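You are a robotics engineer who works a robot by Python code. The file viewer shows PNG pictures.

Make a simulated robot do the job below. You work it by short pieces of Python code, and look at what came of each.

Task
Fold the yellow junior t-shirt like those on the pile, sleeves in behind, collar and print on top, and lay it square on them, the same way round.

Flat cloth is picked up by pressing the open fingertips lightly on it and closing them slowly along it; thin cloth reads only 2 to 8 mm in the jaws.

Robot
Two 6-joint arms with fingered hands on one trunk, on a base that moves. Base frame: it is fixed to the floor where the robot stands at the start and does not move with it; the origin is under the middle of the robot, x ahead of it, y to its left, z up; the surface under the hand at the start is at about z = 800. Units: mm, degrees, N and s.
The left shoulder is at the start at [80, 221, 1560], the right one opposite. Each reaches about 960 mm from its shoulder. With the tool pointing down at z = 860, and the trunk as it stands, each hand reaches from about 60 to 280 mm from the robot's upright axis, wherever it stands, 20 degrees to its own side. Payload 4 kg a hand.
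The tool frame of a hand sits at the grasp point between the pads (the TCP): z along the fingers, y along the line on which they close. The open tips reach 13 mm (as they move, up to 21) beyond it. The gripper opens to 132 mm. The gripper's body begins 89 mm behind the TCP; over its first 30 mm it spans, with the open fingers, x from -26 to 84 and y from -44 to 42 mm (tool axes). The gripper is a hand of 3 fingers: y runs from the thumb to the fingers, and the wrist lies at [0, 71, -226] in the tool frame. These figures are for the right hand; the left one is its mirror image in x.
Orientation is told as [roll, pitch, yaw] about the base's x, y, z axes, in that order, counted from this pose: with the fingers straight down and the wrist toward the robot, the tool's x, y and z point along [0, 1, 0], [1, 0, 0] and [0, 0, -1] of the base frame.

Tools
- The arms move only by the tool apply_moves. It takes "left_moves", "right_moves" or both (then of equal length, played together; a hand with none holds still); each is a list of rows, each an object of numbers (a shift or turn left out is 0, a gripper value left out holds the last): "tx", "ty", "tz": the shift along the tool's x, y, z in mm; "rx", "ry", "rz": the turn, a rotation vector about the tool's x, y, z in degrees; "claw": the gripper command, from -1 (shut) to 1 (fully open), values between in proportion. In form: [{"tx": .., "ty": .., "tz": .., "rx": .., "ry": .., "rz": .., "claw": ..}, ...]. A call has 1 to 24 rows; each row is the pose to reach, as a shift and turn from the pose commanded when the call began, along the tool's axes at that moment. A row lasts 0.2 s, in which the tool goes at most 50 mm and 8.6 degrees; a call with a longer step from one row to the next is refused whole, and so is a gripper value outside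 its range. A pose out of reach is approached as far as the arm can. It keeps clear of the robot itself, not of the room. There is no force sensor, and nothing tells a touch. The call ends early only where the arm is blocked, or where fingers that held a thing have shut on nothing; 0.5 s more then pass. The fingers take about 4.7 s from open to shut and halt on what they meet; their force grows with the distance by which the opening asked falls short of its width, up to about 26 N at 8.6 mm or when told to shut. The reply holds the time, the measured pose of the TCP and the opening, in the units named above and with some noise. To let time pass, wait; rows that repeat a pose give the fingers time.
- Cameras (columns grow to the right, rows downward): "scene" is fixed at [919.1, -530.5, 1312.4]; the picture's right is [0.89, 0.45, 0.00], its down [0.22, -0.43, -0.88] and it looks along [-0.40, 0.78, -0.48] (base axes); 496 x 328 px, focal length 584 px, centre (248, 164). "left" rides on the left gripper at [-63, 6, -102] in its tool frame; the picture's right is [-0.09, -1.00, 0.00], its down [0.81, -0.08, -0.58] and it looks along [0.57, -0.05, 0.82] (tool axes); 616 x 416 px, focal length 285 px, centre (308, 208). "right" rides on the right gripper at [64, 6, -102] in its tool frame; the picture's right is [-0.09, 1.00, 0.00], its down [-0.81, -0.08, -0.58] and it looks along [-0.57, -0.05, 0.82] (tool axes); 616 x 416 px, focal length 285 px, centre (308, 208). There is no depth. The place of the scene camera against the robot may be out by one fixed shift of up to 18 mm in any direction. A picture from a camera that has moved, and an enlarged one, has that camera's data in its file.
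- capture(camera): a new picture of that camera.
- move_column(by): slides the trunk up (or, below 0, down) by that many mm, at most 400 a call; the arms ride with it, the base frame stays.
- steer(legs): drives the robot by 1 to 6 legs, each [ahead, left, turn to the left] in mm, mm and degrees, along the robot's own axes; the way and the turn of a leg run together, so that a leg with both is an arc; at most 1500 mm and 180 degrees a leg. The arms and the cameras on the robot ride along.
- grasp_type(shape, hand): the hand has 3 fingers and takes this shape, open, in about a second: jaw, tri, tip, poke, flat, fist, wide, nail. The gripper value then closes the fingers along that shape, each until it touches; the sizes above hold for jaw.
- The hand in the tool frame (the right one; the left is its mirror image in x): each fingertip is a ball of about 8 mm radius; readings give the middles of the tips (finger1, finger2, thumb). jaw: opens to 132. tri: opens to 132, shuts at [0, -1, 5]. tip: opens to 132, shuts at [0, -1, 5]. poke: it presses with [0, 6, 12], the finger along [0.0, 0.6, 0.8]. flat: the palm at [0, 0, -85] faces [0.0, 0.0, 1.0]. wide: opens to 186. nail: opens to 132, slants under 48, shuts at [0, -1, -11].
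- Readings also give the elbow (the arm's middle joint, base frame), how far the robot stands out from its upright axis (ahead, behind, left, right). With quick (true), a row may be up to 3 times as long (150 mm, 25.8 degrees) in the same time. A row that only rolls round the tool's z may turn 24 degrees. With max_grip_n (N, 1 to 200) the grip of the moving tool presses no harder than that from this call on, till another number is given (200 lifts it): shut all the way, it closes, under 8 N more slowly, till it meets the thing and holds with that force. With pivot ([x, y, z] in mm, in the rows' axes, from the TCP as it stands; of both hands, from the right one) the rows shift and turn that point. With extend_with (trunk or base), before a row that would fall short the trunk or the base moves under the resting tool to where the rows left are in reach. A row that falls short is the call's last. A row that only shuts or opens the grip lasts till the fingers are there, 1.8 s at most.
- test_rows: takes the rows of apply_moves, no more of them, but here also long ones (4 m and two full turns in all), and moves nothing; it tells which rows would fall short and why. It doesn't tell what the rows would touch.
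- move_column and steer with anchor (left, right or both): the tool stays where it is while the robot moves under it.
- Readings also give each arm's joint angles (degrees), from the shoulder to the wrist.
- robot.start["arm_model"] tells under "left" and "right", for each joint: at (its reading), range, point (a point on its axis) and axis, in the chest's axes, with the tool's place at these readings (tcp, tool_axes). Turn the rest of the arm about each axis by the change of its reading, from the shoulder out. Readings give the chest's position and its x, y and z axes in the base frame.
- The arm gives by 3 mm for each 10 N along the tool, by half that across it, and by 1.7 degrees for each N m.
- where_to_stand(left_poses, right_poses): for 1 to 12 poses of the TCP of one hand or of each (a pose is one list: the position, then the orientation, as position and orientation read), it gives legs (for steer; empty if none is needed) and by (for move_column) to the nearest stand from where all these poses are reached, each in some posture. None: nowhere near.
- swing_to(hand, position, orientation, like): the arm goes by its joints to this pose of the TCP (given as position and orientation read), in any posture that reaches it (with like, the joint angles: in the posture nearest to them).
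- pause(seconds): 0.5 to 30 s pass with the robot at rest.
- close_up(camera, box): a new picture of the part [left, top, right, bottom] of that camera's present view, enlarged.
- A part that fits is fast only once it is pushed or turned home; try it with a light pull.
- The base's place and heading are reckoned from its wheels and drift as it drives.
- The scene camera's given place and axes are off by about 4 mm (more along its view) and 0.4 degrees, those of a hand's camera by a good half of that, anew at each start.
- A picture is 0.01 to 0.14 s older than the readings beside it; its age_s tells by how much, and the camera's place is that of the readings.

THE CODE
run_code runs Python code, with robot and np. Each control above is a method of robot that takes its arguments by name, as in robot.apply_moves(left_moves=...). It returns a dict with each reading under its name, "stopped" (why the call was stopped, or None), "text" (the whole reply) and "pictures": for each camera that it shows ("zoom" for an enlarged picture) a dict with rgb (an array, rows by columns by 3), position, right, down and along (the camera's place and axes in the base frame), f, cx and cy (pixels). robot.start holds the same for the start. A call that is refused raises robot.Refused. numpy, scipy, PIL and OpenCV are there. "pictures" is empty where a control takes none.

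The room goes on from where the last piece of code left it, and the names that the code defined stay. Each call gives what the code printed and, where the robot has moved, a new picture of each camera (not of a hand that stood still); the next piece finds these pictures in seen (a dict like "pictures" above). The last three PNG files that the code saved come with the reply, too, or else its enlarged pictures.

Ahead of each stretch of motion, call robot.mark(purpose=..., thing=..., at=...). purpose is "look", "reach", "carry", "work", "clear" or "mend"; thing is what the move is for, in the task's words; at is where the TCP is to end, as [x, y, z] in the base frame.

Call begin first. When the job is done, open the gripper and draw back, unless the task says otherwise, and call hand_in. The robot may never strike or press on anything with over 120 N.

Request:
begin()

```text
The code runs in /workdir/runs/start0.
time: 0.0
left_position: [728.5, 220.9, 1029.6]
left_orientation: [0.0, -28.6, 0.0]
left_gripper_width: 131.9
left_shape: jaw
left_fingertips: [[-12.1, 73.8, 5.3], [12.5, 74.2, 5.3], [-0.3, -74.8, 4.2]]
left_joint angles: [0.0, 36.6, 0.0, 56.7, 0.0, -104.6, 0.0]
left_elbow: [334.0, 221.0, 1282.0]
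right_position: [645.7, -219.4, 997.6]
right_orientation: [0.0, 0.1, 0.0]
right_gripper_width: 131.9
right_shape: jaw
right_fingertips: [[12.2, 74.0, 4.7], [-12.4, 75.2, 4.9], [1.0, -75.9, 4.0]]
right_joint angles: [-0.1, 49.3, 0.0, 26.9, 0.1, -116.0, 0.1]
right_elbow: [389.0, -220.0, 1345.0]
trunk travel left (down, up): [-813.0, 27.0]
robot x, y, heading: [0.4, -0.5, -0.1]
stands out: [810.0, 290.0, 290.0, 290.0]
chest position: [6.0, 0.0, 1560.2]
chest axes: [[1.0, 0.0, -0.0038], [0.0, 1.0, 0.0], [0.0038, 0.0, 1.0]]
at 0 s; pictures: scene, right, left
```

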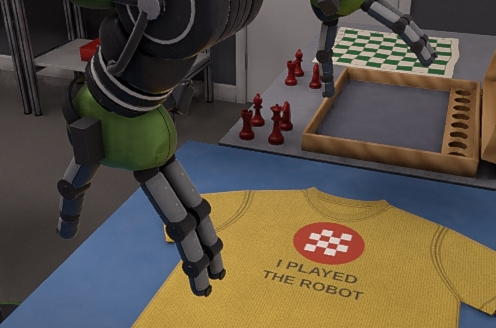

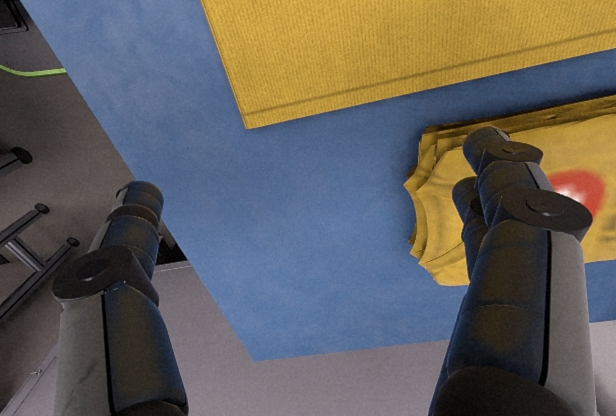

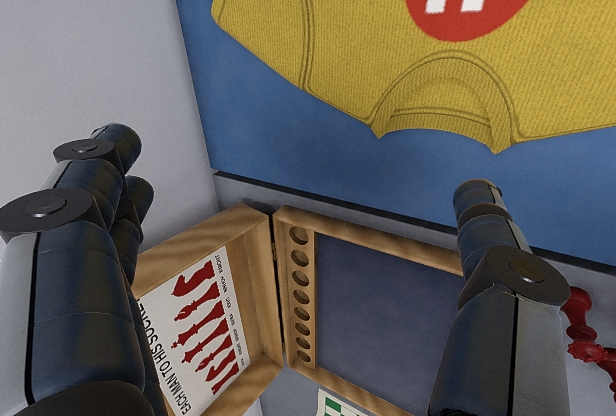

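```python
import numpy as np, json
from PIL import Image
S=robot.start
for k,v in S.items():
    if k not in('pictures','text'): print(k, v)
for c,p in S['pictures'].items():
    print(c,{k:(v if k!='rgb' else v.shape) for k,v in p.items()})
    Image.fromarray(p['rgb']).resize((p['rgb'].shape[1]*2,p['rgb'].shape[0]*2),Image.LANCZOS).save(f'{c}0.png')
```

```text
stopped None
time 0.0
left_position [728.5, 220.9, 1029.6]
left_orientation [0.0, -28.6, 0.0]
left_gripper_width 131.9
left_shape jaw
left_fingertips [[-12.1, 73.8, 5.3], [12.5, 74.2, 5.3], [-0.3, -74.8, 4.2]]
left_joint angles [0.0, 36.6, 0.0, 56.7, 0.0, -104.6, 0.0]
left_elbow [334.0, 221.0, 1282.0]
right_position [645.7, -219.4, 997.6]
right_orientation [0.0, 0.1, 0.0]
right_gripper_width 131.9
right_shape jaw
right_fingertips [[12.2, 74.0, 4.7], [-12.4, 75.2, 4.9], [1.0, -75.9, 4.0]]
right_joint angles [-0.1, 49.3, 0.0, 26.9, 0.1, -116.0, 0.1]
right_elbow [389.0, -220.0, 1345.0]
trunk travel left (down, up) [-813.0, 27.0]
robot x, y, heading [0.4, -0.5, -0.1]
stands out [810.0, 290.0, 290.0, 290.0]
chest position [6.0, 0.0, 1560.2]
chest axes [[1.0, 0.0, -0.0038], [0.0, 1.0, 0.0], [0.0038, 0.0, 1.0]]
arm_model {'left': {'at': [0.01, 36.64, 0.0, 56.72, 0.0, -104.56, 0.0], 'range': [[-107.0, 107.0], [-66.0, 124.0], [0.0, 0.0], [2.0, 147.0], [-164.0, 164.0], [-115.0, 115.0], [-172.0, 172.0]], 'point': [[73.7, 220.8, 104.0], [74.0, 220.8, 0.4], [141.5, 220.8, -89.6], [329.3, 220.9, -276.8], [440.9, 220.9, -307.9], [673.1, 220.9, -293.4], [659.7, 220.9, -362.1]], 'axis': [[-0.0038, 0.0, 1.0], [0.0001, -1.0, 0.0], [0.0, 0.0, 0.0], [0.0001, -1.0, 0.0], [-0.9981, -0.0001, -0.0623], [0.0001, -1.0, -0.0001], [0.1905, 0.0, 0.9817]], 'slides': [False, False, False, False, False, False, False], 'tcp': [720.7, 220.9, -525.0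], 'tool_axes': [[-0.0001, 1.0, 0.0], [0.8745, 0.0, 0.4851], [0.4851, 0.0001, -0.8745]]}, 'right': {'at': [-0.14, 49.29, 0.0, 26.88, 0.07, -116.02, 0.12], 'range': [[-107.0, 107.0], [-66.0, 124.0], [0.0, 0.0], [2.0, 147.0], [-164.0, 164.0], [-115.0, 115.0], [-172.0, 172.0]], 'point': [[73.7, -220.8, 104.0], [74.0, -220.8, 0.4], [159.6, -220.6, -72.6], [383.9, -220.1, -214.2], [481.3, -219.9, -276.8], [707.4, -219.3, -331.6], [662.7, -219.4, -385.5]], 'axis': [[0.0038, 0.0, -1.0], [0.0024, -1.0, 0.0], [0.0, 0.0, 0.0], [0.0024, -1.0, 0.0], [0.9719, 0.0023, -0.2353], [0.0021, -1.0, -0.0011], [-0.6378, -0.0005, -0.7702]], 'slides': [False, False, False, False, False, False, False], 'tcp': [638.1, -219.4, -557.6], 'tool_axes': [[-0.0005, 1.0, -0.0002], [1.0, 0.0005, 0.0064], [0.0064, -0.0002, -1.0]]}}
scene {'position': array([ 919.1, -530.5, 1312.4]), 'right': array([0.8923, 0.4515, 0.    ]), 'down': array([ 0.2167, -0.4282, -0.8773]), 'along': array([-0.3961,  0.7828, -0.4799]), 'f': 583.8, 'cx': 248.0, 'cy': 164.0, 'age_s': 0.046, 'rgb': (328, 496, 3)}
right {'position': array([ 652. , -156.8, 1099.5]), 'right': array([ 0.9956, -0.0935, -0.0016]), 'down': array([-0.0756, -0.8142,  0.5756]), 'along': array([-0.0552, -0.573 , -0.8178]), 'f': 284.6, 'cx': 308.0, 'cy': 208.0, 'age_s': 0.045, 'rgb': (416, 616, 3)}
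left {'position': array([ 685.3,  157.7, 1122.4]), 'right': array([-0.8748, -0.0916, -0.4759]), 'down': array([-0.3404,  0.8151,  0.4688]), 'along': array([ 0.345 ,  0.5721, -0.7442]), 'f': 284.6, 'cx': 308.0, 'cy': 208.0, 'age_s': 0.046, 'rgb': (416, 616, 3)}
at 0 s; pictures: scene0.png, right0.png, left0.png
```

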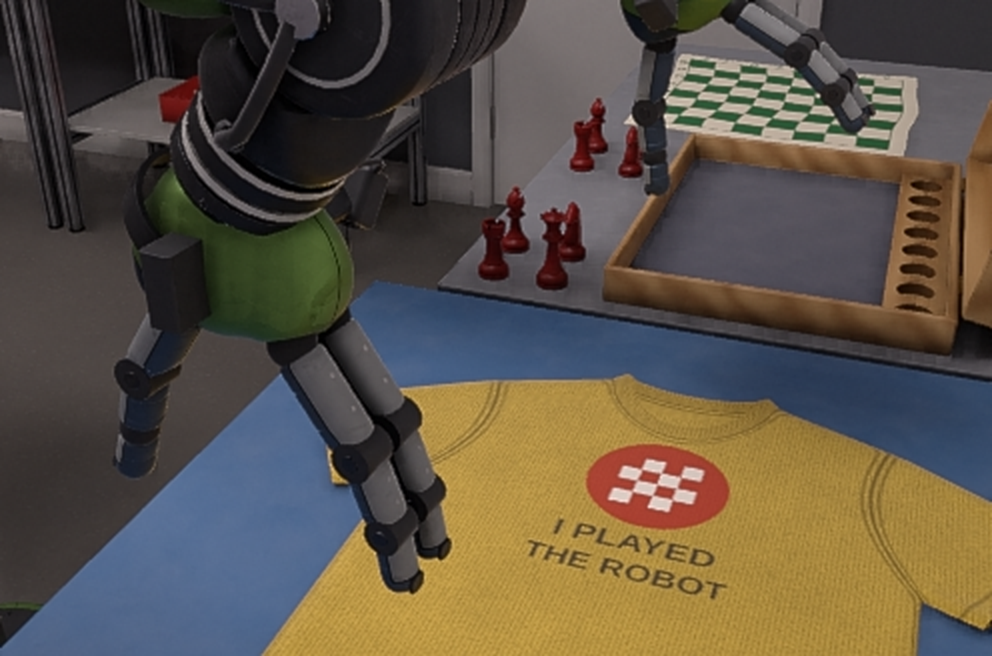

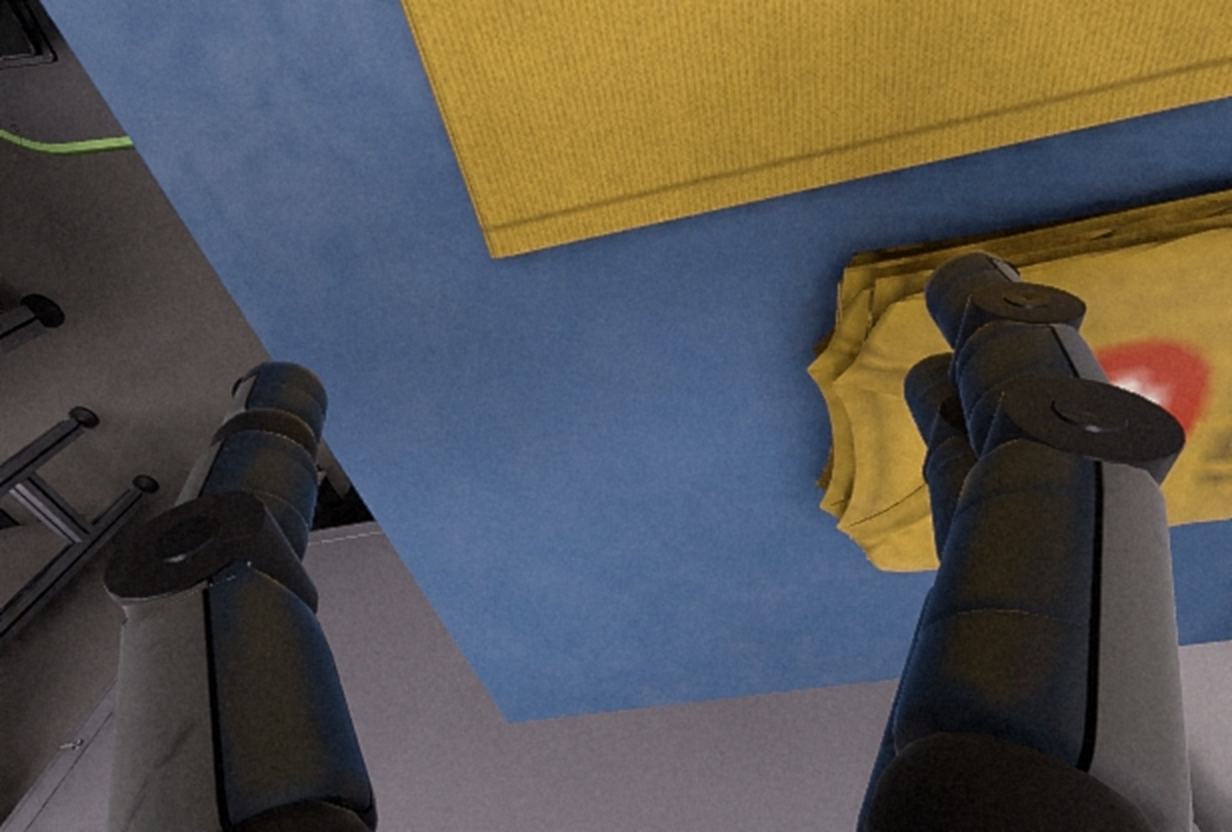

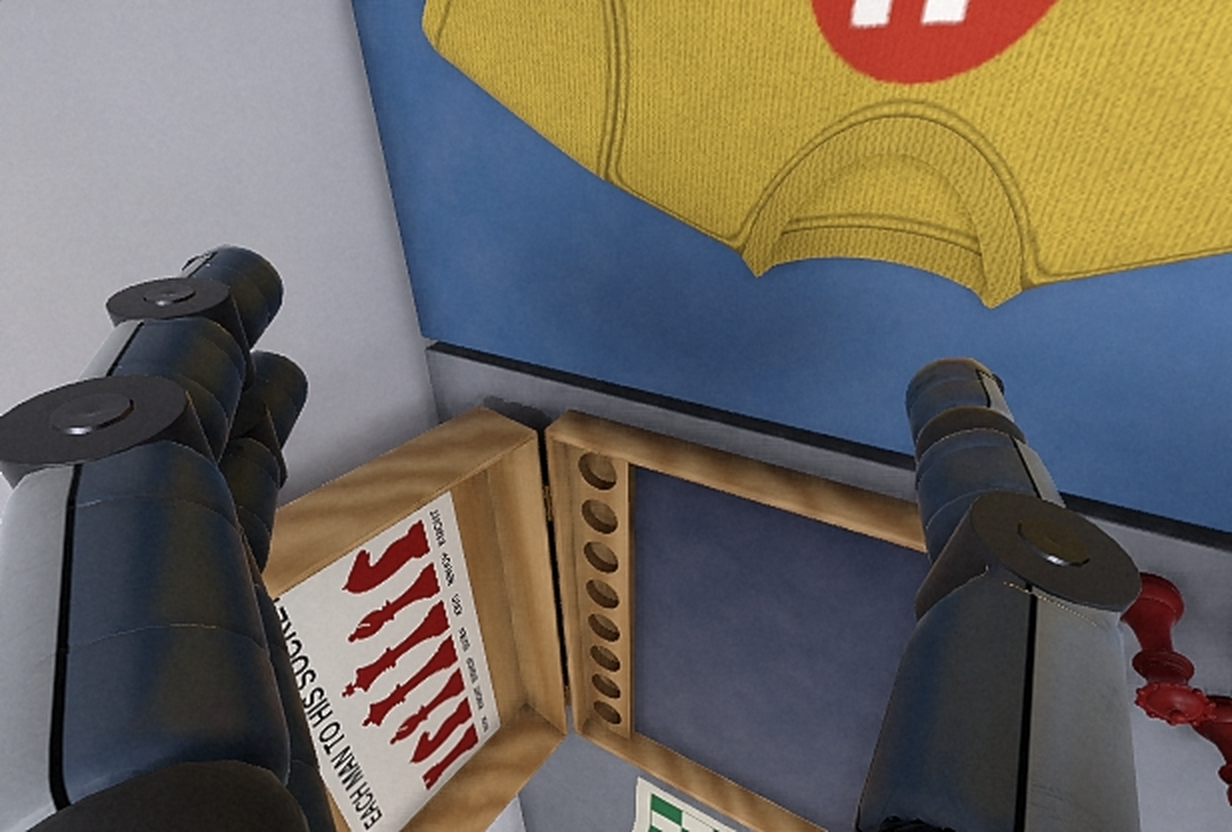

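```python
import cv2
from PIL import ImageDraw
from scipy.spatial.transform import Rotation as Rot, Slerp
def ray(p,u,v):
    d=p['along']+p['right']*(u-p['cx'])/p['f']+p['down']*(v-p['cy'])/p['f']
    return np.array(p['position'],float),d/np.linalg.norm(d)
def onz(p,u,v,z=800):
    o,d=ray(p,u,v); return o+d*(z-o[2])/d[2]
def proj(p,X):
    X=np.asarray(X,float)-p['position']
    w=X@p['along']
    return np.stack([p['cx']+p['f']*(X@p['right'])/w,p['cy']+p['f']*(X@p['down'])/w],-1),w
def tri(obs):
    A=np.zeros((3,3));b=np.zeros(3)
    for p,u,v in obs:
        o,d=ray(p,u,v);M=np.eye(3)-np.outer(d,d);A+=M;b+=M@o
    X=np.linalg.solve(A,b)
    return X,[float(np.linalg.norm(np.cross(X-ray(p,u,v)[0],ray(p,u,v)[1]))) for p,u,v in obs]
def ortho(p,z=800,xr=(300,1150),yr=(-750,450),s=1.0,grid=True):
    # picture: up = +x, left = +y
    xs=np.arange(xr[1],xr[0],-1/s); ys=np.arange(yr[1],yr[0],-1/s)
    X,Y=np.meshgrid(xs,ys,indexing='ij')
    P=np.stack([X,Y,np.full_like(X,z)],-1)
    uv,w=proj(p,P)
    uv[w<=0]=-10
    im=cv2.remap(np.ascontiguousarray(p['rgb']),(uv[...,0]-.5).astype('f4'),(uv[...,1]-.5).astype('f4'),cv2.INTER_CUBIC)
    return addgrid(im,xr,yr,s) if grid else im
def addgrid(im,xr,yr,s,step=50):
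    I=Image.fromarray(im).convert('RGBA');O=Image.new('RGBA',I.size,(0,0,0,0));d=ImageDraw.Draw(O)
    for x in range(int(np.ceil(xr[0]/step))*step,int(xr[1])+1,step):
        r=(xr[1]-x)*s; d.line([(0,r),(I.size[0],r)],fill=(255,255,255,110 if x%100==0 else 50)); d.text((2,r+1),str(x),fill=(255,255,255,255))
    for y in range(int(np.ceil(yr[0]/step))*step,int(yr[1])+1,step):
        c=(yr[1]-y)*s; d.line([(c,0),(c,I.size[1])],fill=(255,255,255,110 if y%100==0 else 50)); d.text((c+2,2),str(y),fill=(255,255,255,255))
    return np.array(Image.alpha_composite(I,O).convert('RGB'))
P0=S['pictures']
for c in P0: Image.fromarray(ortho(P0[c])).save(f'o_{c}.png')
print('collar tips')
print(tri([(P0['scene'],313.5,187.5),(P0['left'],496,153.5)]))
print(tri([(P0['scene'],385,200),(P0['left'],379,138)]))
```

```text
collar tips
(array([642.15784679, 252.31176581, 818.07019985]), [1.3557341460285595, 1.3557341460286079])
(array([754.87642412, 269.01509305, 815.26101037]), [3.7140530486732133, 3.714053048673159])
at 0 s; pictures: o_scene.png, o_right.png, o_left.png
```

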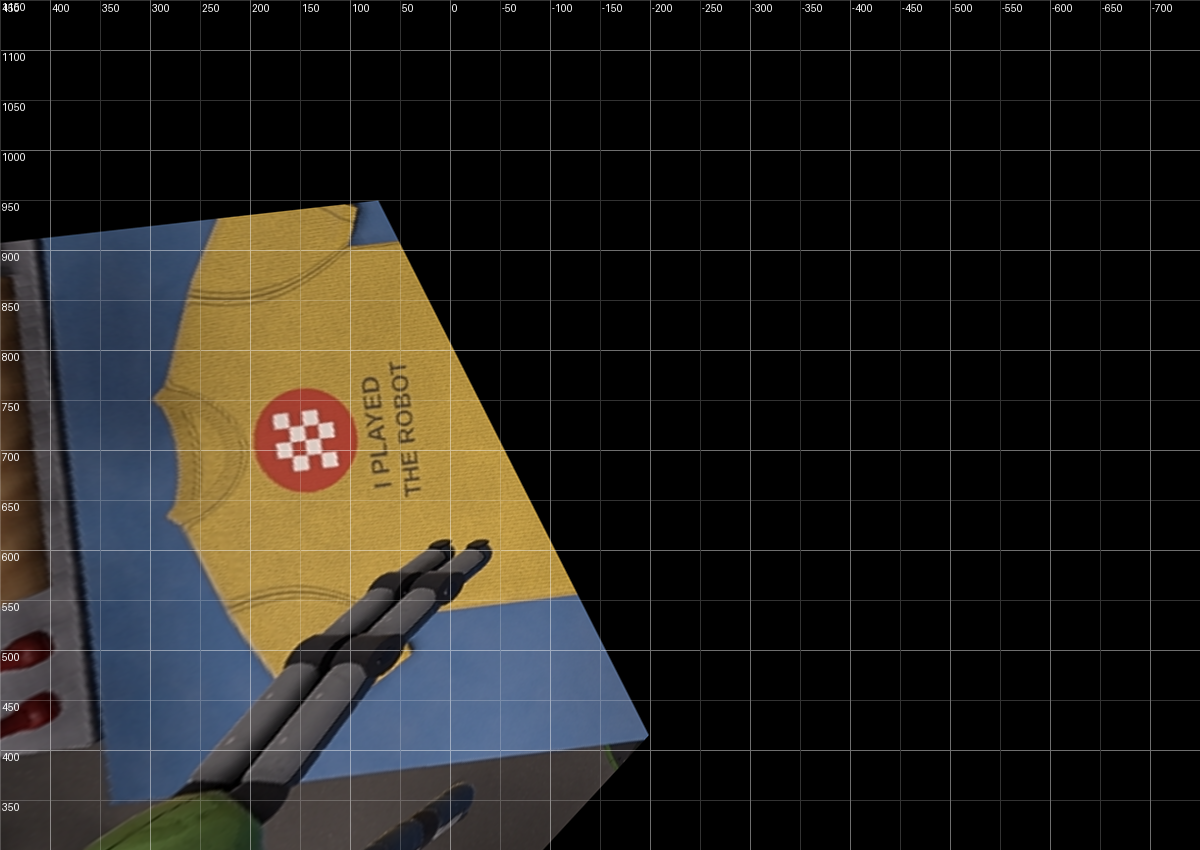

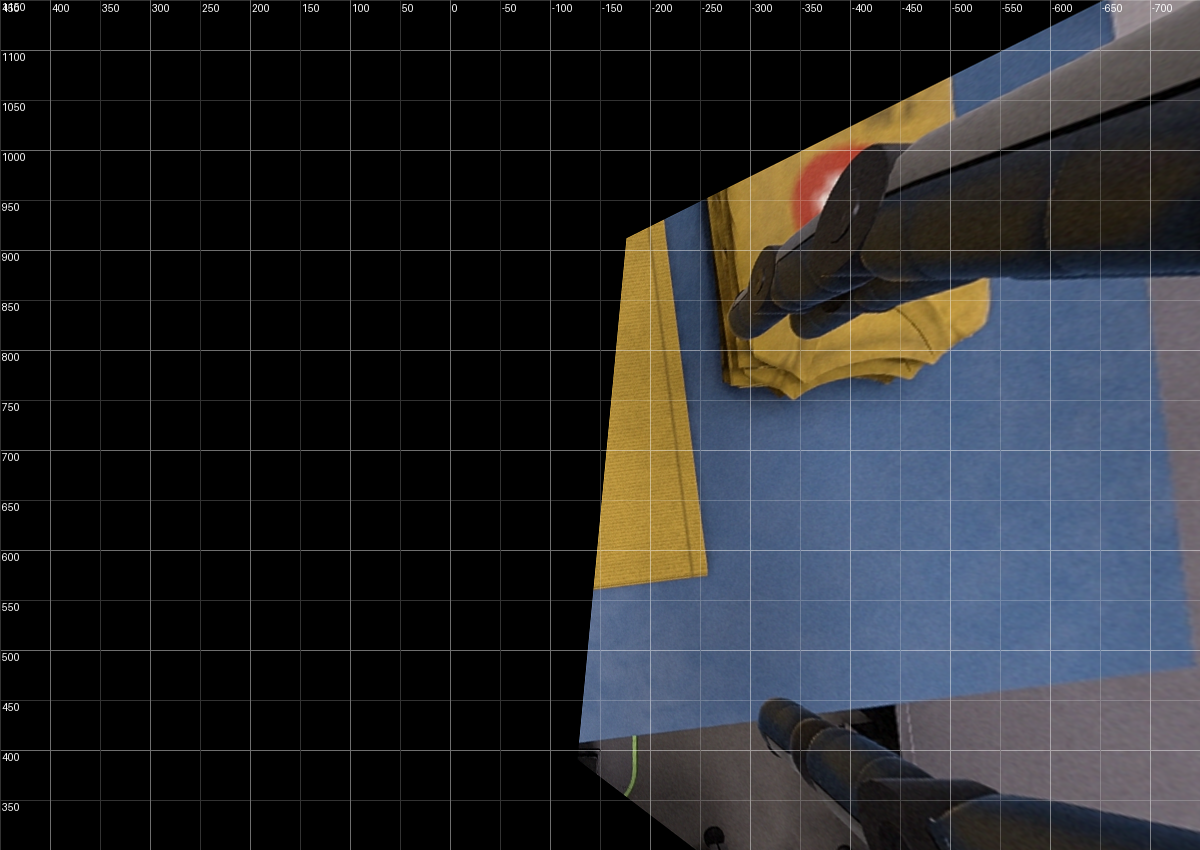

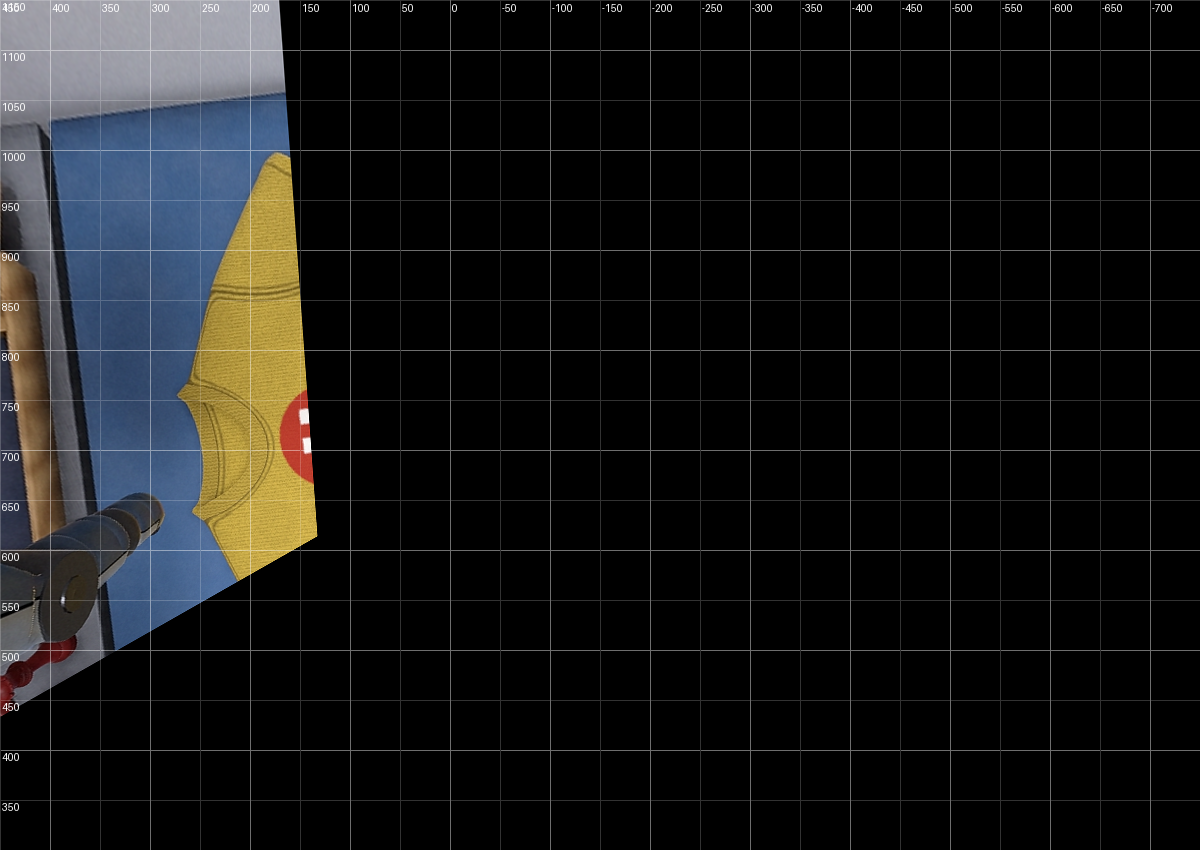

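```python
z1=robot.close_up(camera='right',box=[390,80,616,300])['pictures']['zoom']
z2=robot.close_up(camera='left',box=[340,30,540,170])['pictures']['zoom']
z3=robot.close_up(camera='scene',box=[130,170,496,328])['pictures']['zoom']
for z in (z1,z2,z3): print(z['rgb'].shape,z['f'],z['cx'],z['cy'])
```

```text
(416, 616, 3) 538.2 33.6 242.0
(416, 616, 3) 845.7 -84.2 528.9
(328, 496, 3) 791.1 159.9 105.7
at 0 s; pictures: 002_zoom.png, 003_zoom.png, 004_zoom.png
```

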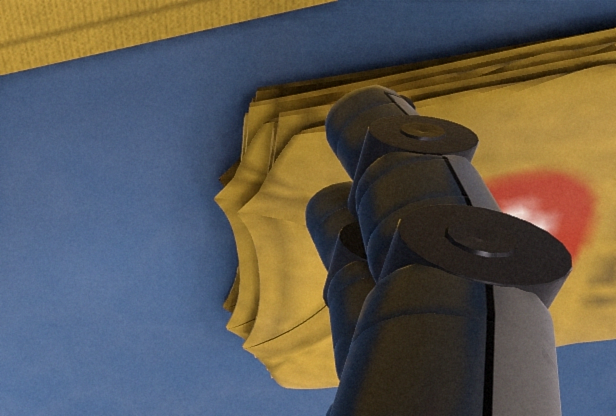

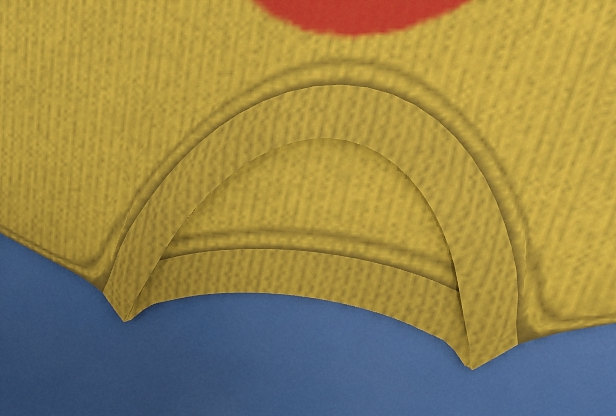

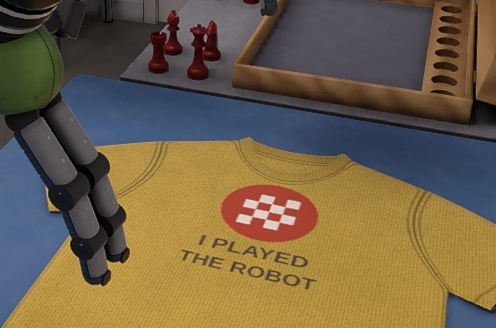

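```python
from scipy.optimize import least_squares
AM=S['arm_model']
R0=np.array([[0,1,0],[1,0,0],[0,0,-1]],float).T  # columns: tool x,y,z
def rpy2R(o): return Rot.from_euler('xyz',o,degrees=True).as_matrix()@R0
def R2rpy(R): return Rot.from_matrix(R@R0.T).as_euler('xyz',degrees=True)
def rotm(a,t):
    a=np.asarray(a,float);a=a/np.linalg.norm(a);K=np.array([[0,-a[2],a[1]],[a[2],0,-a[0]],[-a[1],a[0],0]])
    return np.eye(3)+np.sin(t)*K+(1-np.cos(t))*K@K
JI=[0,1,3,4,5,6]
def fk(h,q6,full=False):
    m=AM[h];R=np.eye(3);t=np.zeros(3);pts=[];axs=[]
    for k,j in enumerate(JI):
        p=np.array(m['point'][j]);a=np.array(m['axis'][j])
        pts.append(R@p+t);axs.append(R@a/np.linalg.norm(a))
        Rj=rotm(a,np.radians(q6[k]-m['at'][j]))
        t=R@(p-Rj@p)+t;R=R@Rj
    P=R@np.array(m['tcp'])+t;RR=R@np.array(m['tool_axes']).T
    return (P,RR,np.array(pts),np.array(axs)) if full else (P,RR)
LIM=np.array([AM['left']['range'][j] for j in JI],float)
def ik(h,P,R,q0,it=60):
    q=np.array(q0,float)
    for _ in range(it):
        p,r,pts,axs=fk(h,q,True)
        e=np.r_[P-p,200*Rot.from_matrix(R@r.T).as_rotvec()]
        if np.linalg.norm(e)<.05:break
        J=np.r_[np.cross(axs,p-pts).T,200*axs.T]
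        dq=np.degrees(J.T@np.linalg.solve(J@J.T+25*np.eye(6),e))
        dq*=min(1,20/np.abs(dq).max())
        q=np.clip(q+dq,LIM[:,0],LIM[:,1])
    p,r=fk(h,q)
    return q,np.linalg.norm(np.r_[P-p,200*Rot.from_matrix(R@r.T).as_rotvec()])
def tochest(P,R,base):  # base: x,y,heading,chest z
    Rb=rotm([0,0,1],np.radians(base[2]));o=np.array([base[0],base[1],base[3]])+Rb@[6,0,0]
    return Rb.T@(np.asarray(P,float)-o),Rb.T@R
def q6(r,h): return np.array(r[h+'_joint angles'])[JI]
for h in('left','right'):
    p,r=fk(h,q6(S,h));print(p+[6,0,1560],R2rpy(r))
def bestik(h,P,o,base):
    R=rpy2R(o) if np.ndim(o)==1 else o
    Pc,Rc=tochest(P,R,base);best=None
    for q0 in ([0,40,50,0,-90,0],[0,20,70,0,-60,120],[0,20,70,0,-60,-120],[0,20,70,40,-80,60],[0,20,70,-40,-80,-60]):
        q,e=ik(h,Pc,Rc,q0)
        if e<1 and q[4]<0: return q
    return None
for cz in (1560,1400,1300):
  for o in ([0,0,0],[0,-20,0],[0,0,90],[0,0,-90],[0,0,150]):
    xs=[x for x in range(400,1150,50) if bestik('right',[x,-200,810],o,[0,0,0,cz]) is not None]
    print(cz,o,xs)
```

```text
[ 726.0845608   220.78754478 1034.37909233] [ 2.90244395e-03 -2.89178762e+01 -7.14941952e-03]
[ 644.39677376 -219.63647768 1002.56322702] [ 0.03059515 -0.41663466 -0.00327233]
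1560 [0, 0, 0] [400, 450, 500]
1560 [0, -20, 0] [400, 450, 500, 550]
1560 [0, 0, 90] [400, 450, 500, 550]
1560 [0, 0, -90] [400, 450, 500, 550]
1560 [0, 0, 150] [400, 450, 500, 550, 600]
1400 [0, 0, 0] []
1400 [0, -20, 0] [600, 650, 700]
1400 [0, 0, 90] [400, 450, 500, 550, 600, 650]
1400 [0, 0, -90] [400, 450, 500, 550, 600, 650, 700]
1400 [0, 0, 150] [400, 450, 500, 550, 600, 650, 700, 750]
1300 [0, 0, 0] []
1300 [0, -20, 0] [750]
1300 [0, 0, 90] [500, 550, 600, 650, 700]
1300 [0, 0, -90] [400, 450, 500, 550, 600, 650, 700, 750]
1300 [0, 0, 150] [400, 450, 500, 550, 600, 650, 700, 750, 800]
at 0 s; pictures: none, as the robot has not moved
```

```python
z1=robot.close_up(camera='right',box=[0,0,200,135])['pictures']['zoom']
z2=robot.close_up(camera='right',box=[0,200,320,416])['pictures']['zoom']
z3=robot.close_up(camera='scene',box=[0,200,190,328])['pictures']['zoom']
pr=P0['right']
for uv in [(20,0),(133,180),(253,361),(616,321),(246,129),(201,0),(616,49)]:
    print(uv,onz(pr,*uv).round(1))
```

```text
(20, 0) [ 408.1 -128.5  800. ]
(133, 180) [ 425.7 -306.1  800. ]
(253, 361) [ 482.1 -742.   800. ]
(616, 321) [1154.8 -662.3  800. ]
(246, 129) [ 575.  -256.9  800. ]
(201, 0) [ 561.4 -143.   800. ]
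(616, 49) [ 931.4 -214.4  800. ]
at 0 s; pictures: 005_zoom.png, 006_zoom.png, 007_zoom.png
```

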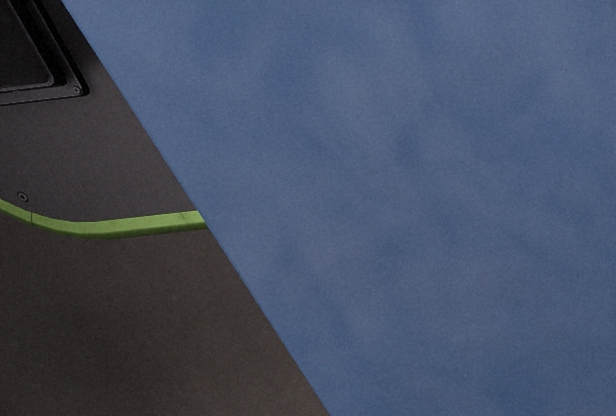

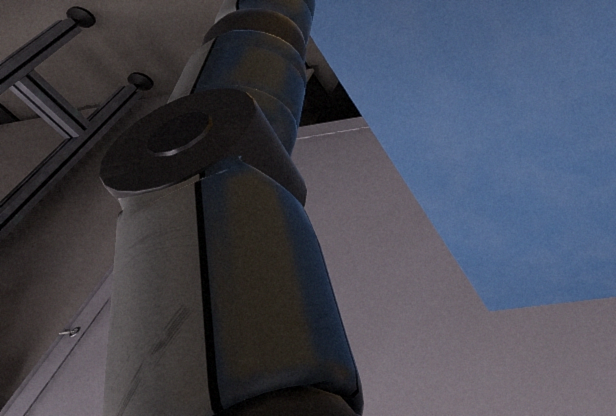

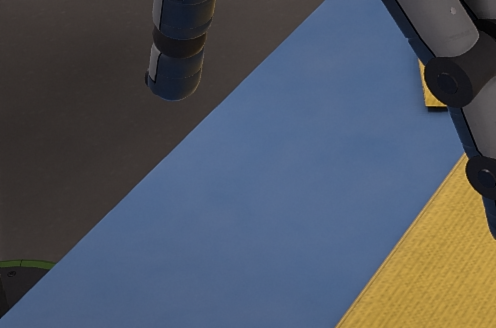

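```python
TH=7.1
RT=rotm([0,0,1],np.radians(TH))
def W(p): return RT@np.asarray(p,float)      # table frame (U,V,z) -> base frame
def T(p): return RT.T@np.asarray(p,float)
def RW(yaw,lean=0,side=0):
    # yaw about vertical (table frame), then lean: fingers tip forward (+U) by lean, side: fingers tip to +V
    return RT@rotm([1,0,0],np.radians(side))@rotm([0,1,0],np.radians(-lean))@rotm([0,0,1],np.radians(yaw))@R0
def stand(U,V,cz,dh=0):
    p=W([U,V,0]);return [p[0],p[1],TH+dh,cz]
def ikw(h,p,R,base,q0):
    Pc,Rc=tochest(W(p),R,base);return ik(h,Pc,Rc,q0)
for cz in (1480,1400,1330):
  print('chest',cz)
  for (U,z) in [(623,812),(623,1000),(600,1220),(430,1220),(520,1110),(650,980),(810,815),(850,815),(460,812),(540,812)]:
    ok=[]
    for lean in range(-40,91,10):
        q,e=ikw('left',[U,135,z],RW(168,lean),stand(71,-85,cz),[0,20,80,0,-60,160])
        if e<1: ok.append(lean)
    q,e=ikw('left',[U,135,z],RW(168,0),stand(71,-85,cz),[0,20,80,0,-60,160])
    print('  ',U,z,ok,q.round(0),round(e))
```

```text
chest 1480
   623 812 [-30, -20, -10, 0, 10, 20, 30, 40] [  2.   4.  80.  12. -46. 160.] 0
   623 1000 [-40, -30, -20, -10, 0, 10, 20, 30, 40, 50, 60, 70] [  2.   6. 109.   9. -77. 167.] 0
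   600 1220 [10, 20, 30, 40, 50, 60, 70, 80, 90] [   2.   25.  128.   10. -114.  172.] 4
   430 1220 [80, 90] [   4.    8.  147.   12. -115.  172.] 72
   520 1110 [-10, 0, 10, 20, 30, 40, 50, 60, 70] [  3.   1. 137.   9. -99. 170.] 0
   650 980 [-40, -30, -20, -10, 0, 10, 20, 30, 40, 50, 60, 70] [  2.   9. 102.   9. -72. 166.] 0
   810 815 [10, 20, 30, 40] [  1.  52.   2.  23. -16. 148.] 21
   850 815 [] [  1.  54.   2.  15. -17. 156.] 54
   460 812 [-40, -30, -20, -10, 0, 10, 20, 30, 40] [  3. -21. 104.  14. -45. 158.] 0
   540 812 [-40, -30, -20, -10, 0, 10, 20, 30, 40] [  2.  -9.  94.  13. -47. 160.] 0
chest 1400
   623 812 [-40, -30, -20, -10, 0, 10, 20, 30, 40, 50] [  2.   3.  95.  10. -59. 164.] 0
   623 1000 [-20, -10, 0, 10, 20, 30, 40, 50, 60, 70, 80] [  2.  11. 117.   9. -90. 169.] 0
   600 1220 [80, 90] [   2.   38.  128.   11. -115.  172.] 64
   430 1220 [] [   3.   36.  147.   15. -115.  172.] 209
   520 1110 [70, 80] [   3.   12.  142.   10. -115.  172.] 4
   650 980 [-40, -30, -20, -10, 0, 10, 20, 30, 40, 50, 60, 70, 80] [  2.  13. 110.   9. -85. 169.] 0
   810 815 [-10, 0, 10, 20, 30, 40, 50] [  1.  37.  45.  12. -44. 161.] 0
   850 815 [10, 20, 30, 40, 50] [  1.  53.  14.  16. -29. 155.] 5
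   460 812 [-40, -30, -20, -10, 0, 10, 20, 30, 40, 50] [  3. -22. 118.  12. -58. 162.] 0
   540 812 [-40, -30, -20, -10, 0, 10, 20, 30, 40, 50, 60] [  2. -10. 108.  11. -60. 163.] 0
chest 1330
   623 812 [-40, -30, -20, -10, 0, 10, 20, 30, 40, 50, 60, 70] [  2.   4. 105.   9. -71. 166.] 0
   623 1000 [-10, 0, 10, 20, 30, 40, 50, 60, 70, 80, 90] [   2.   18.  122.    9. -101.  171.] 0
   600 1220 [90] [   2.   50.  126.   11. -115.  172.] 122
   430 1220 [] [107. 124. 147. 110. -46. 172.] 479
   520 1110 [80, 90] [   2.   27.  144.   11. -115.  172.] 88
   650 980 [-10, 0, 10, 20, 30, 40, 50, 60, 70, 80] [  2.  19. 115.   9. -96. 170.] 0
   810 815 [-10, 0, 10, 20, 30, 40, 50, 60] [  1.  35.  61.  10. -57. 164.] 0
   850 815 [0, 10, 20, 30, 40, 50, 60] [  1.  44.  44.  11. -50. 162.] 0
   460 812 [-40, -30, -20, -10, 0, 10, 20, 30, 40, 50] [  3. -21. 129.  10. -70. 164.] 0
   540 812 [-40, -30, -20, -10, 0, 10, 20, 30, 40, 50, 60] [  2.  -8. 118.  10. -72. 166.] 0
at 0 s; pictures: none, as the robot has not moved
```

```python
for cz in (1440,1400,1360):
  print('chest',cz)
  for (U,z) in [(823,812),(823,1000),(830,1230),(780,1150),(650,1000),(470,812),(840,812),(650,900)]:
    ok=[]
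    for lean in range(-40,91,10):
        q,e=ikw('left',[U,135,z],RW(166,lean),stand(71,-85,cz),[0,20,80,0,-60,160])
        if e<1: ok.append(lean)
    q,e=ikw('left',[U,135,z],RW(166,0),stand(71,-85,cz),[0,20,80,0,-60,160])
    print('  ',U,z,ok,q.round(0),round(e))
print(stand(71,-85,1400))
```

```text
chest 1440
   823 812 [10, 20, 30, 40, 50] [  2.  55.   3.  27. -20. 142.] 7
   823 1000 [-20, -10, 0, 10, 20, 30, 40, 50, 60, 70] [  2.  38.  67.  11. -67. 164.] 0
   830 1230 [-20, -10, 0, 10, 20, 30, 40, 50, 60, 70, 80, 90] [  2.  55.  76.  10. -93. 168.] 0
   780 1150 [-30, -20, -10, 0, 10, 20, 30, 40, 50, 60, 70, 80, 90] [  2.  41.  89.  10. -91. 168.] 0
   650 1000 [-40, -30, -20, -10, 0, 10, 20, 30, 40, 50, 60, 70, 80] [  2.  12. 109.  10. -82. 166.] 0
   470 812 [-40, -30, -20, -10, 0, 10, 20, 30, 40, 50, 90] [  4. -20. 110.  14. -52. 157.] 0
   840 812 [10, 20, 30, 40, 50] [  2.  56.   2.  22. -21. 148.] 24
   650 900 [-40, -30, -20, -10, 0, 10, 20, 30, 40, 50, 60] [  2.   8.  97.  11. -66. 163.] 0
chest 1400
   823 812 [0, 10, 20, 30, 40, 50] [  2.  41.  37.  15. -40. 156.] 0
   823 1000 [-20, -10, 0, 10, 20, 30, 40, 50, 60, 70, 80] [  2.  40.  71.  10. -72. 165.] 0
   830 1230 [-20, -10, 0, 10, 20, 30, 40, 50, 60, 70, 80, 90] [  2.  59.  76.  10. -96. 169.] 0
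   780 1150 [-30, -20, -10, 0, 10, 20, 30, 40, 50, 60, 70, 80, 90] [  2.  45.  90.  10. -96. 169.] 0
   650 1000 [-40, -30, -20, -10, 0, 10, 20, 30, 40, 50, 60, 70, 80] [  2.  15. 112.  10. -88. 167.] 0
   470 812 [-40, -30, -20, -10, 0, 10, 20, 30, 40, 50, 60] [  4. -20. 117.  13. -59. 159.] 0
   840 812 [0, 10, 20, 30, 40, 50] [  2.  49.  21.  18. -33. 152.] 0
   650 900 [-40, -30, -20, -10, 0, 10, 20, 30, 40, 50, 60, 70] [  2.   9. 102.  11. -73. 164.] 0
chest 1360
   823 812 [-10, 0, 10, 20, 30, 40, 50, 60] [  2.  38.  49.  13. -49. 159.] 0
   823 1000 [-20, -10, 0, 10, 20, 30, 40, 50, 60, 70, 80] [  2.  42.  74.  10. -78. 166.] 0
   830 1230 [-20, -10, 0, 10, 20, 30, 40, 50, 60, 70, 80, 90] [  2.  63.  74.  10. -99. 170.] 0
   780 1150 [-40, -30, -20, -10, 0, 10, 20, 30, 40, 50, 60, 70, 80, 90] [   2.   49.   90.   10. -100.  170.] 0
   650 1000 [-30, -20, -10, 0, 10, 20, 30, 40, 50, 60, 70, 80, 90] [  2.  19. 115.  10. -95. 168.] 0
   470 812 [-40, -30, -20, -10, 0, 10, 20, 30, 40, 50, 60] [  4. -20. 123.  12. -65. 161.] 0
   840 812 [0, 10, 20, 30, 40, 50, 60] [  2.  43.  40.  14. -45. 158.] 0
   650 900 [-40, -30, -20, -10, 0, 10, 20, 30, 40, 50, 60, 70, 80] [  2.  11. 107.  10. -79. 165.] 0
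[np.float64(80.96169311281157), np.float64(-75.57250987169157), 7.1, 1400]
at 0 s; pictures: none, as the robot has not moved
```

```python
robot.mark(purpose='reach',thing='yellow junior t-shirt',at=W([823,-306,812]).round().tolist())
r=robot.steer(legs=[[75.5,-80,7.2]])
print(r['text'])
P1={c:robot.capture(camera=c)['pictures'][c] for c in('scene','right','left')}
```

```text
time: 2.0
left_position: [774.2, 233.9, 1030.4]
left_orientation: [0.0, -28.6, 7.0]
left_gripper_width: 131.9
left_shape: jaw
left_fingertips: [[-12.1, 73.8, 5.3], [12.5, 74.2, 5.3], [-0.3, -74.8, 4.2]]
left_joint angles: [0.0, 36.6, 0.0, 56.9, 0.0, -104.7, 0.0]
left_elbow: [384.0, 185.0, 1282.0]
right_position: [745.9, -214.1, 998.5]
right_orientation: [0.0, 0.1, 7.0]
right_gripper_width: 131.9
right_shape: jaw
right_fingertips: [[12.2, 74.0, 4.7], [-12.4, 75.2, 4.9], [1.0, -75.9, 4.0]]
right_joint angles: [-0.1, 49.3, 0.0, 26.8, 0.0, -116.0, 0.1]
right_elbow: [493.0, -246.0, 1345.1]
trunk travel left (down, up): [-813.0, 27.0]
robot x, y, heading: [81.0, -77.1, 7.0]
stands out: [810.0, 290.0, 290.0, 290.0]
chest position: [83.6, -73.2, 1560.2]
chest axes: [[0.9926, 0.1217, -0.0026], [-0.1217, 0.9926, -0.0008], [0.0025, 0.0011, 1.0]]
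at 2 s; pictures: scene, right, left
```

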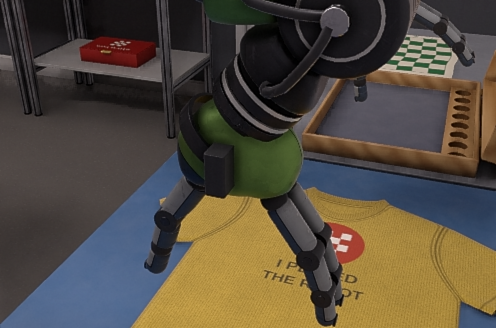

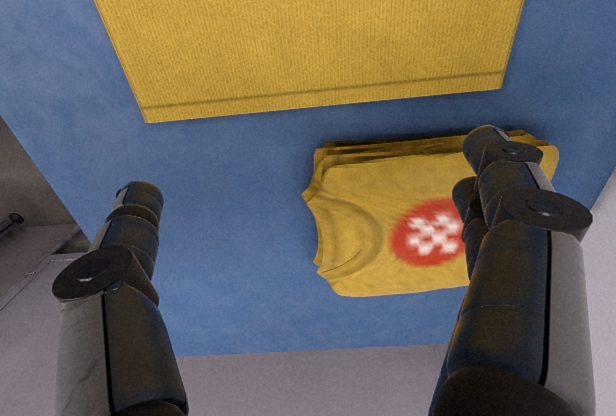

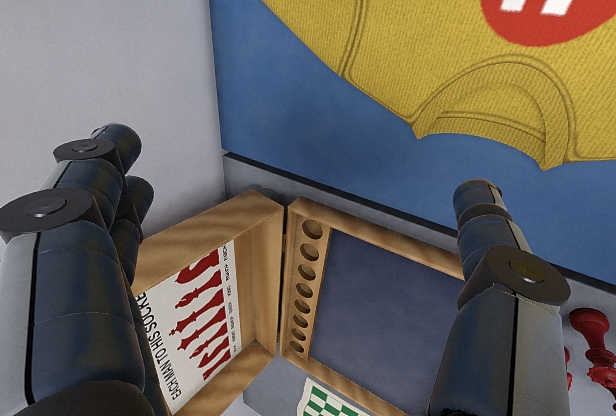

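```python
def orthoT(p,z=800,ur=(350,1100),vr=(-750,300),s=1.0,grid=True):
    q=dict(p)
    for k in('position','right','down','along'): q[k]=T(p[k])
    return ortho(q,z,ur,vr,s,grid)
zp=robot.close_up(camera='right',box=[285,105,585,307])['pictures']['zoom']
Image.fromarray(zp['rgb']).resize((1232,832),Image.LANCZOS).save('zp.png')
Image.fromarray(P0['right']['rgb'][90:300,390:616]).resize((226*4,210*4),Image.LANCZOS).save('zp0.png')
Image.fromarray(orthoT(P1['right'])).save('o1.png')
print(zp['f'],zp['cx'],zp['cy'])
X,e=tri([(P0['right'],246.5,129),(P1['right'],146,123.5)]);print('hem corner',T(X),e)
X,e=tri([(P0['left'],496,153.5),(P1['left'],543,171)]);print('collar',T(X),e)
X,e=tri([(P0['left'],379,138),(P1['left'],419,139.5)]);print('collar',T(X),e)
```

```text
584.4 47.2 212.1
hem corner [ 541.33552602 -324.26295588  806.61761181] [0.11995910963831691, 0.11995910963833058]
collar [665.6481581  175.97826065 804.8660554 ] [0.8677785586650745, 0.867778558665061]
collar [779.71852325 174.15454803 811.26586756] [0.5370137892892335, 0.5370137892891482]
at 2 s; pictures: zp.png, zp0.png, o1.png
```

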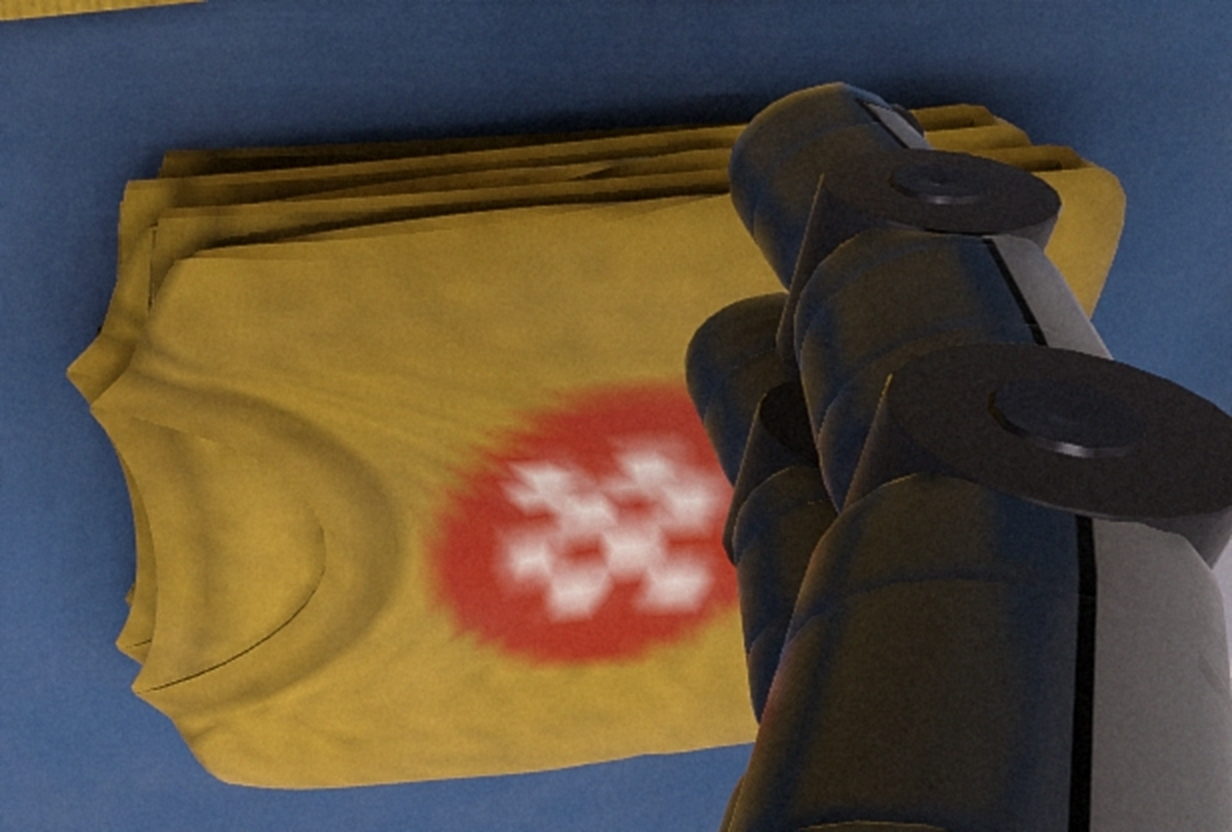

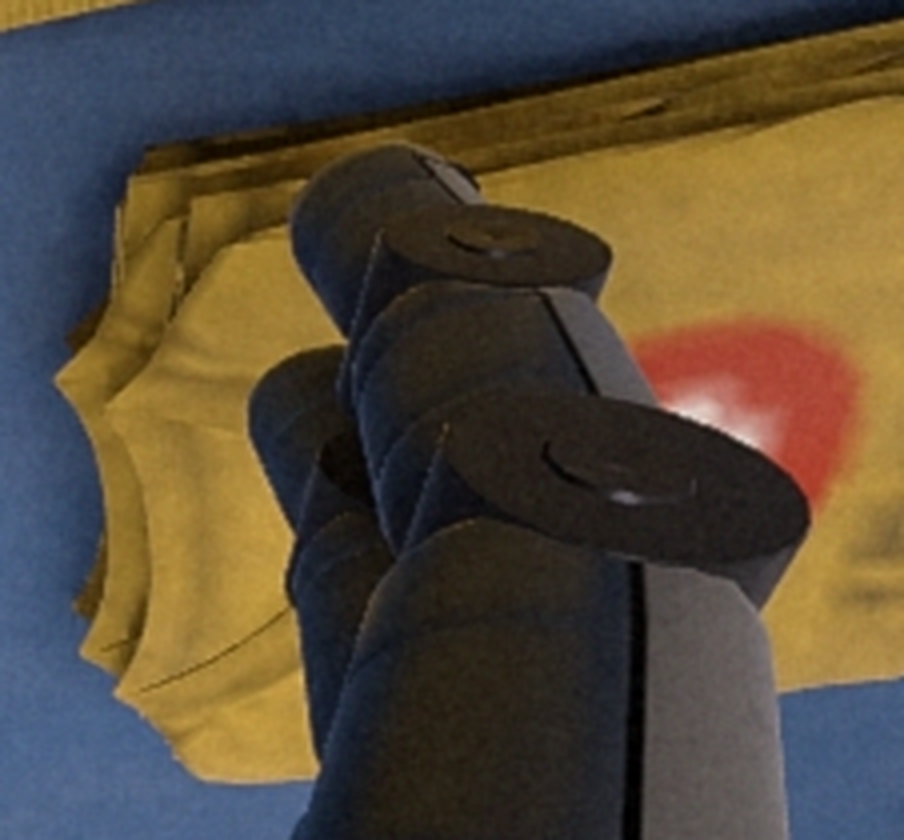

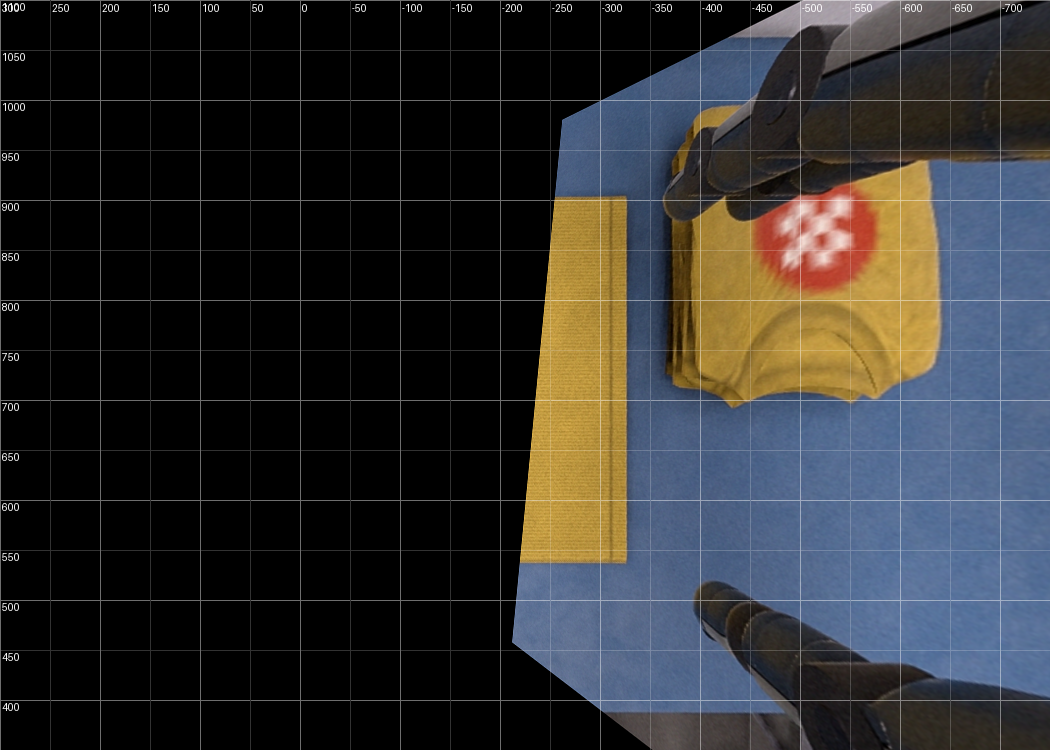

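```python
def t2(a,b):
    X,e=tri([(zp,a[0]/2,a[1]/2),(P0['right'],390+b[0]/4,90+b[1]/4)]);return T(X).round(1),round(e[0],1)
for n,a,b in [('tipL top',(92,407),(108,405)),('tipR top',(133,688),(115,692)),('tipL low',(66,374),(54,381)),('tipR low',(116,646),(78,653)),('hem corner top shirt',(160,212),(193,197)),('hem corner low shirt',(163,153),(147,148)),('corner 2',(127,183),(130,178)),('mark',(610,168),(665,103)),('right corner',(225,782),(195,778))]:
    print(n,t2(a,b))
Image.fromarray(orthoT(zp,845,(660,1030),(-640,-320),2.5)).save('o2.png')
Image.fromarray(orthoT(P1['left'],803,(550,1080),(-50,300),2)).save('o3.png')
```

```text
tipL top (array([ 702.7, -409.9,  852.5]), 0.4)
tipR top (array([ 705. , -517.1,  851.3]), 0.1)
tipL low (array([ 695. , -414. ,  829.9]), 0.0)
tipR low (array([ 699.8, -520. ,  830.3]), 0.1)
hem corner top shirt (array([ 723.5, -359.9,  847. ]), 0.4)
hem corner low shirt (array([ 725.9, -361.8,  808.4]), 0.2)
corner 2 (array([ 716.1, -361.5,  825.8]), 0.1)
mark (array([ 830.6, -363.3,  838.8]), 0.2)
right corner (array([ 732.1, -568.3,  848.4]), 0.6)
at 2 s; pictures: o2.png, o3.png
```

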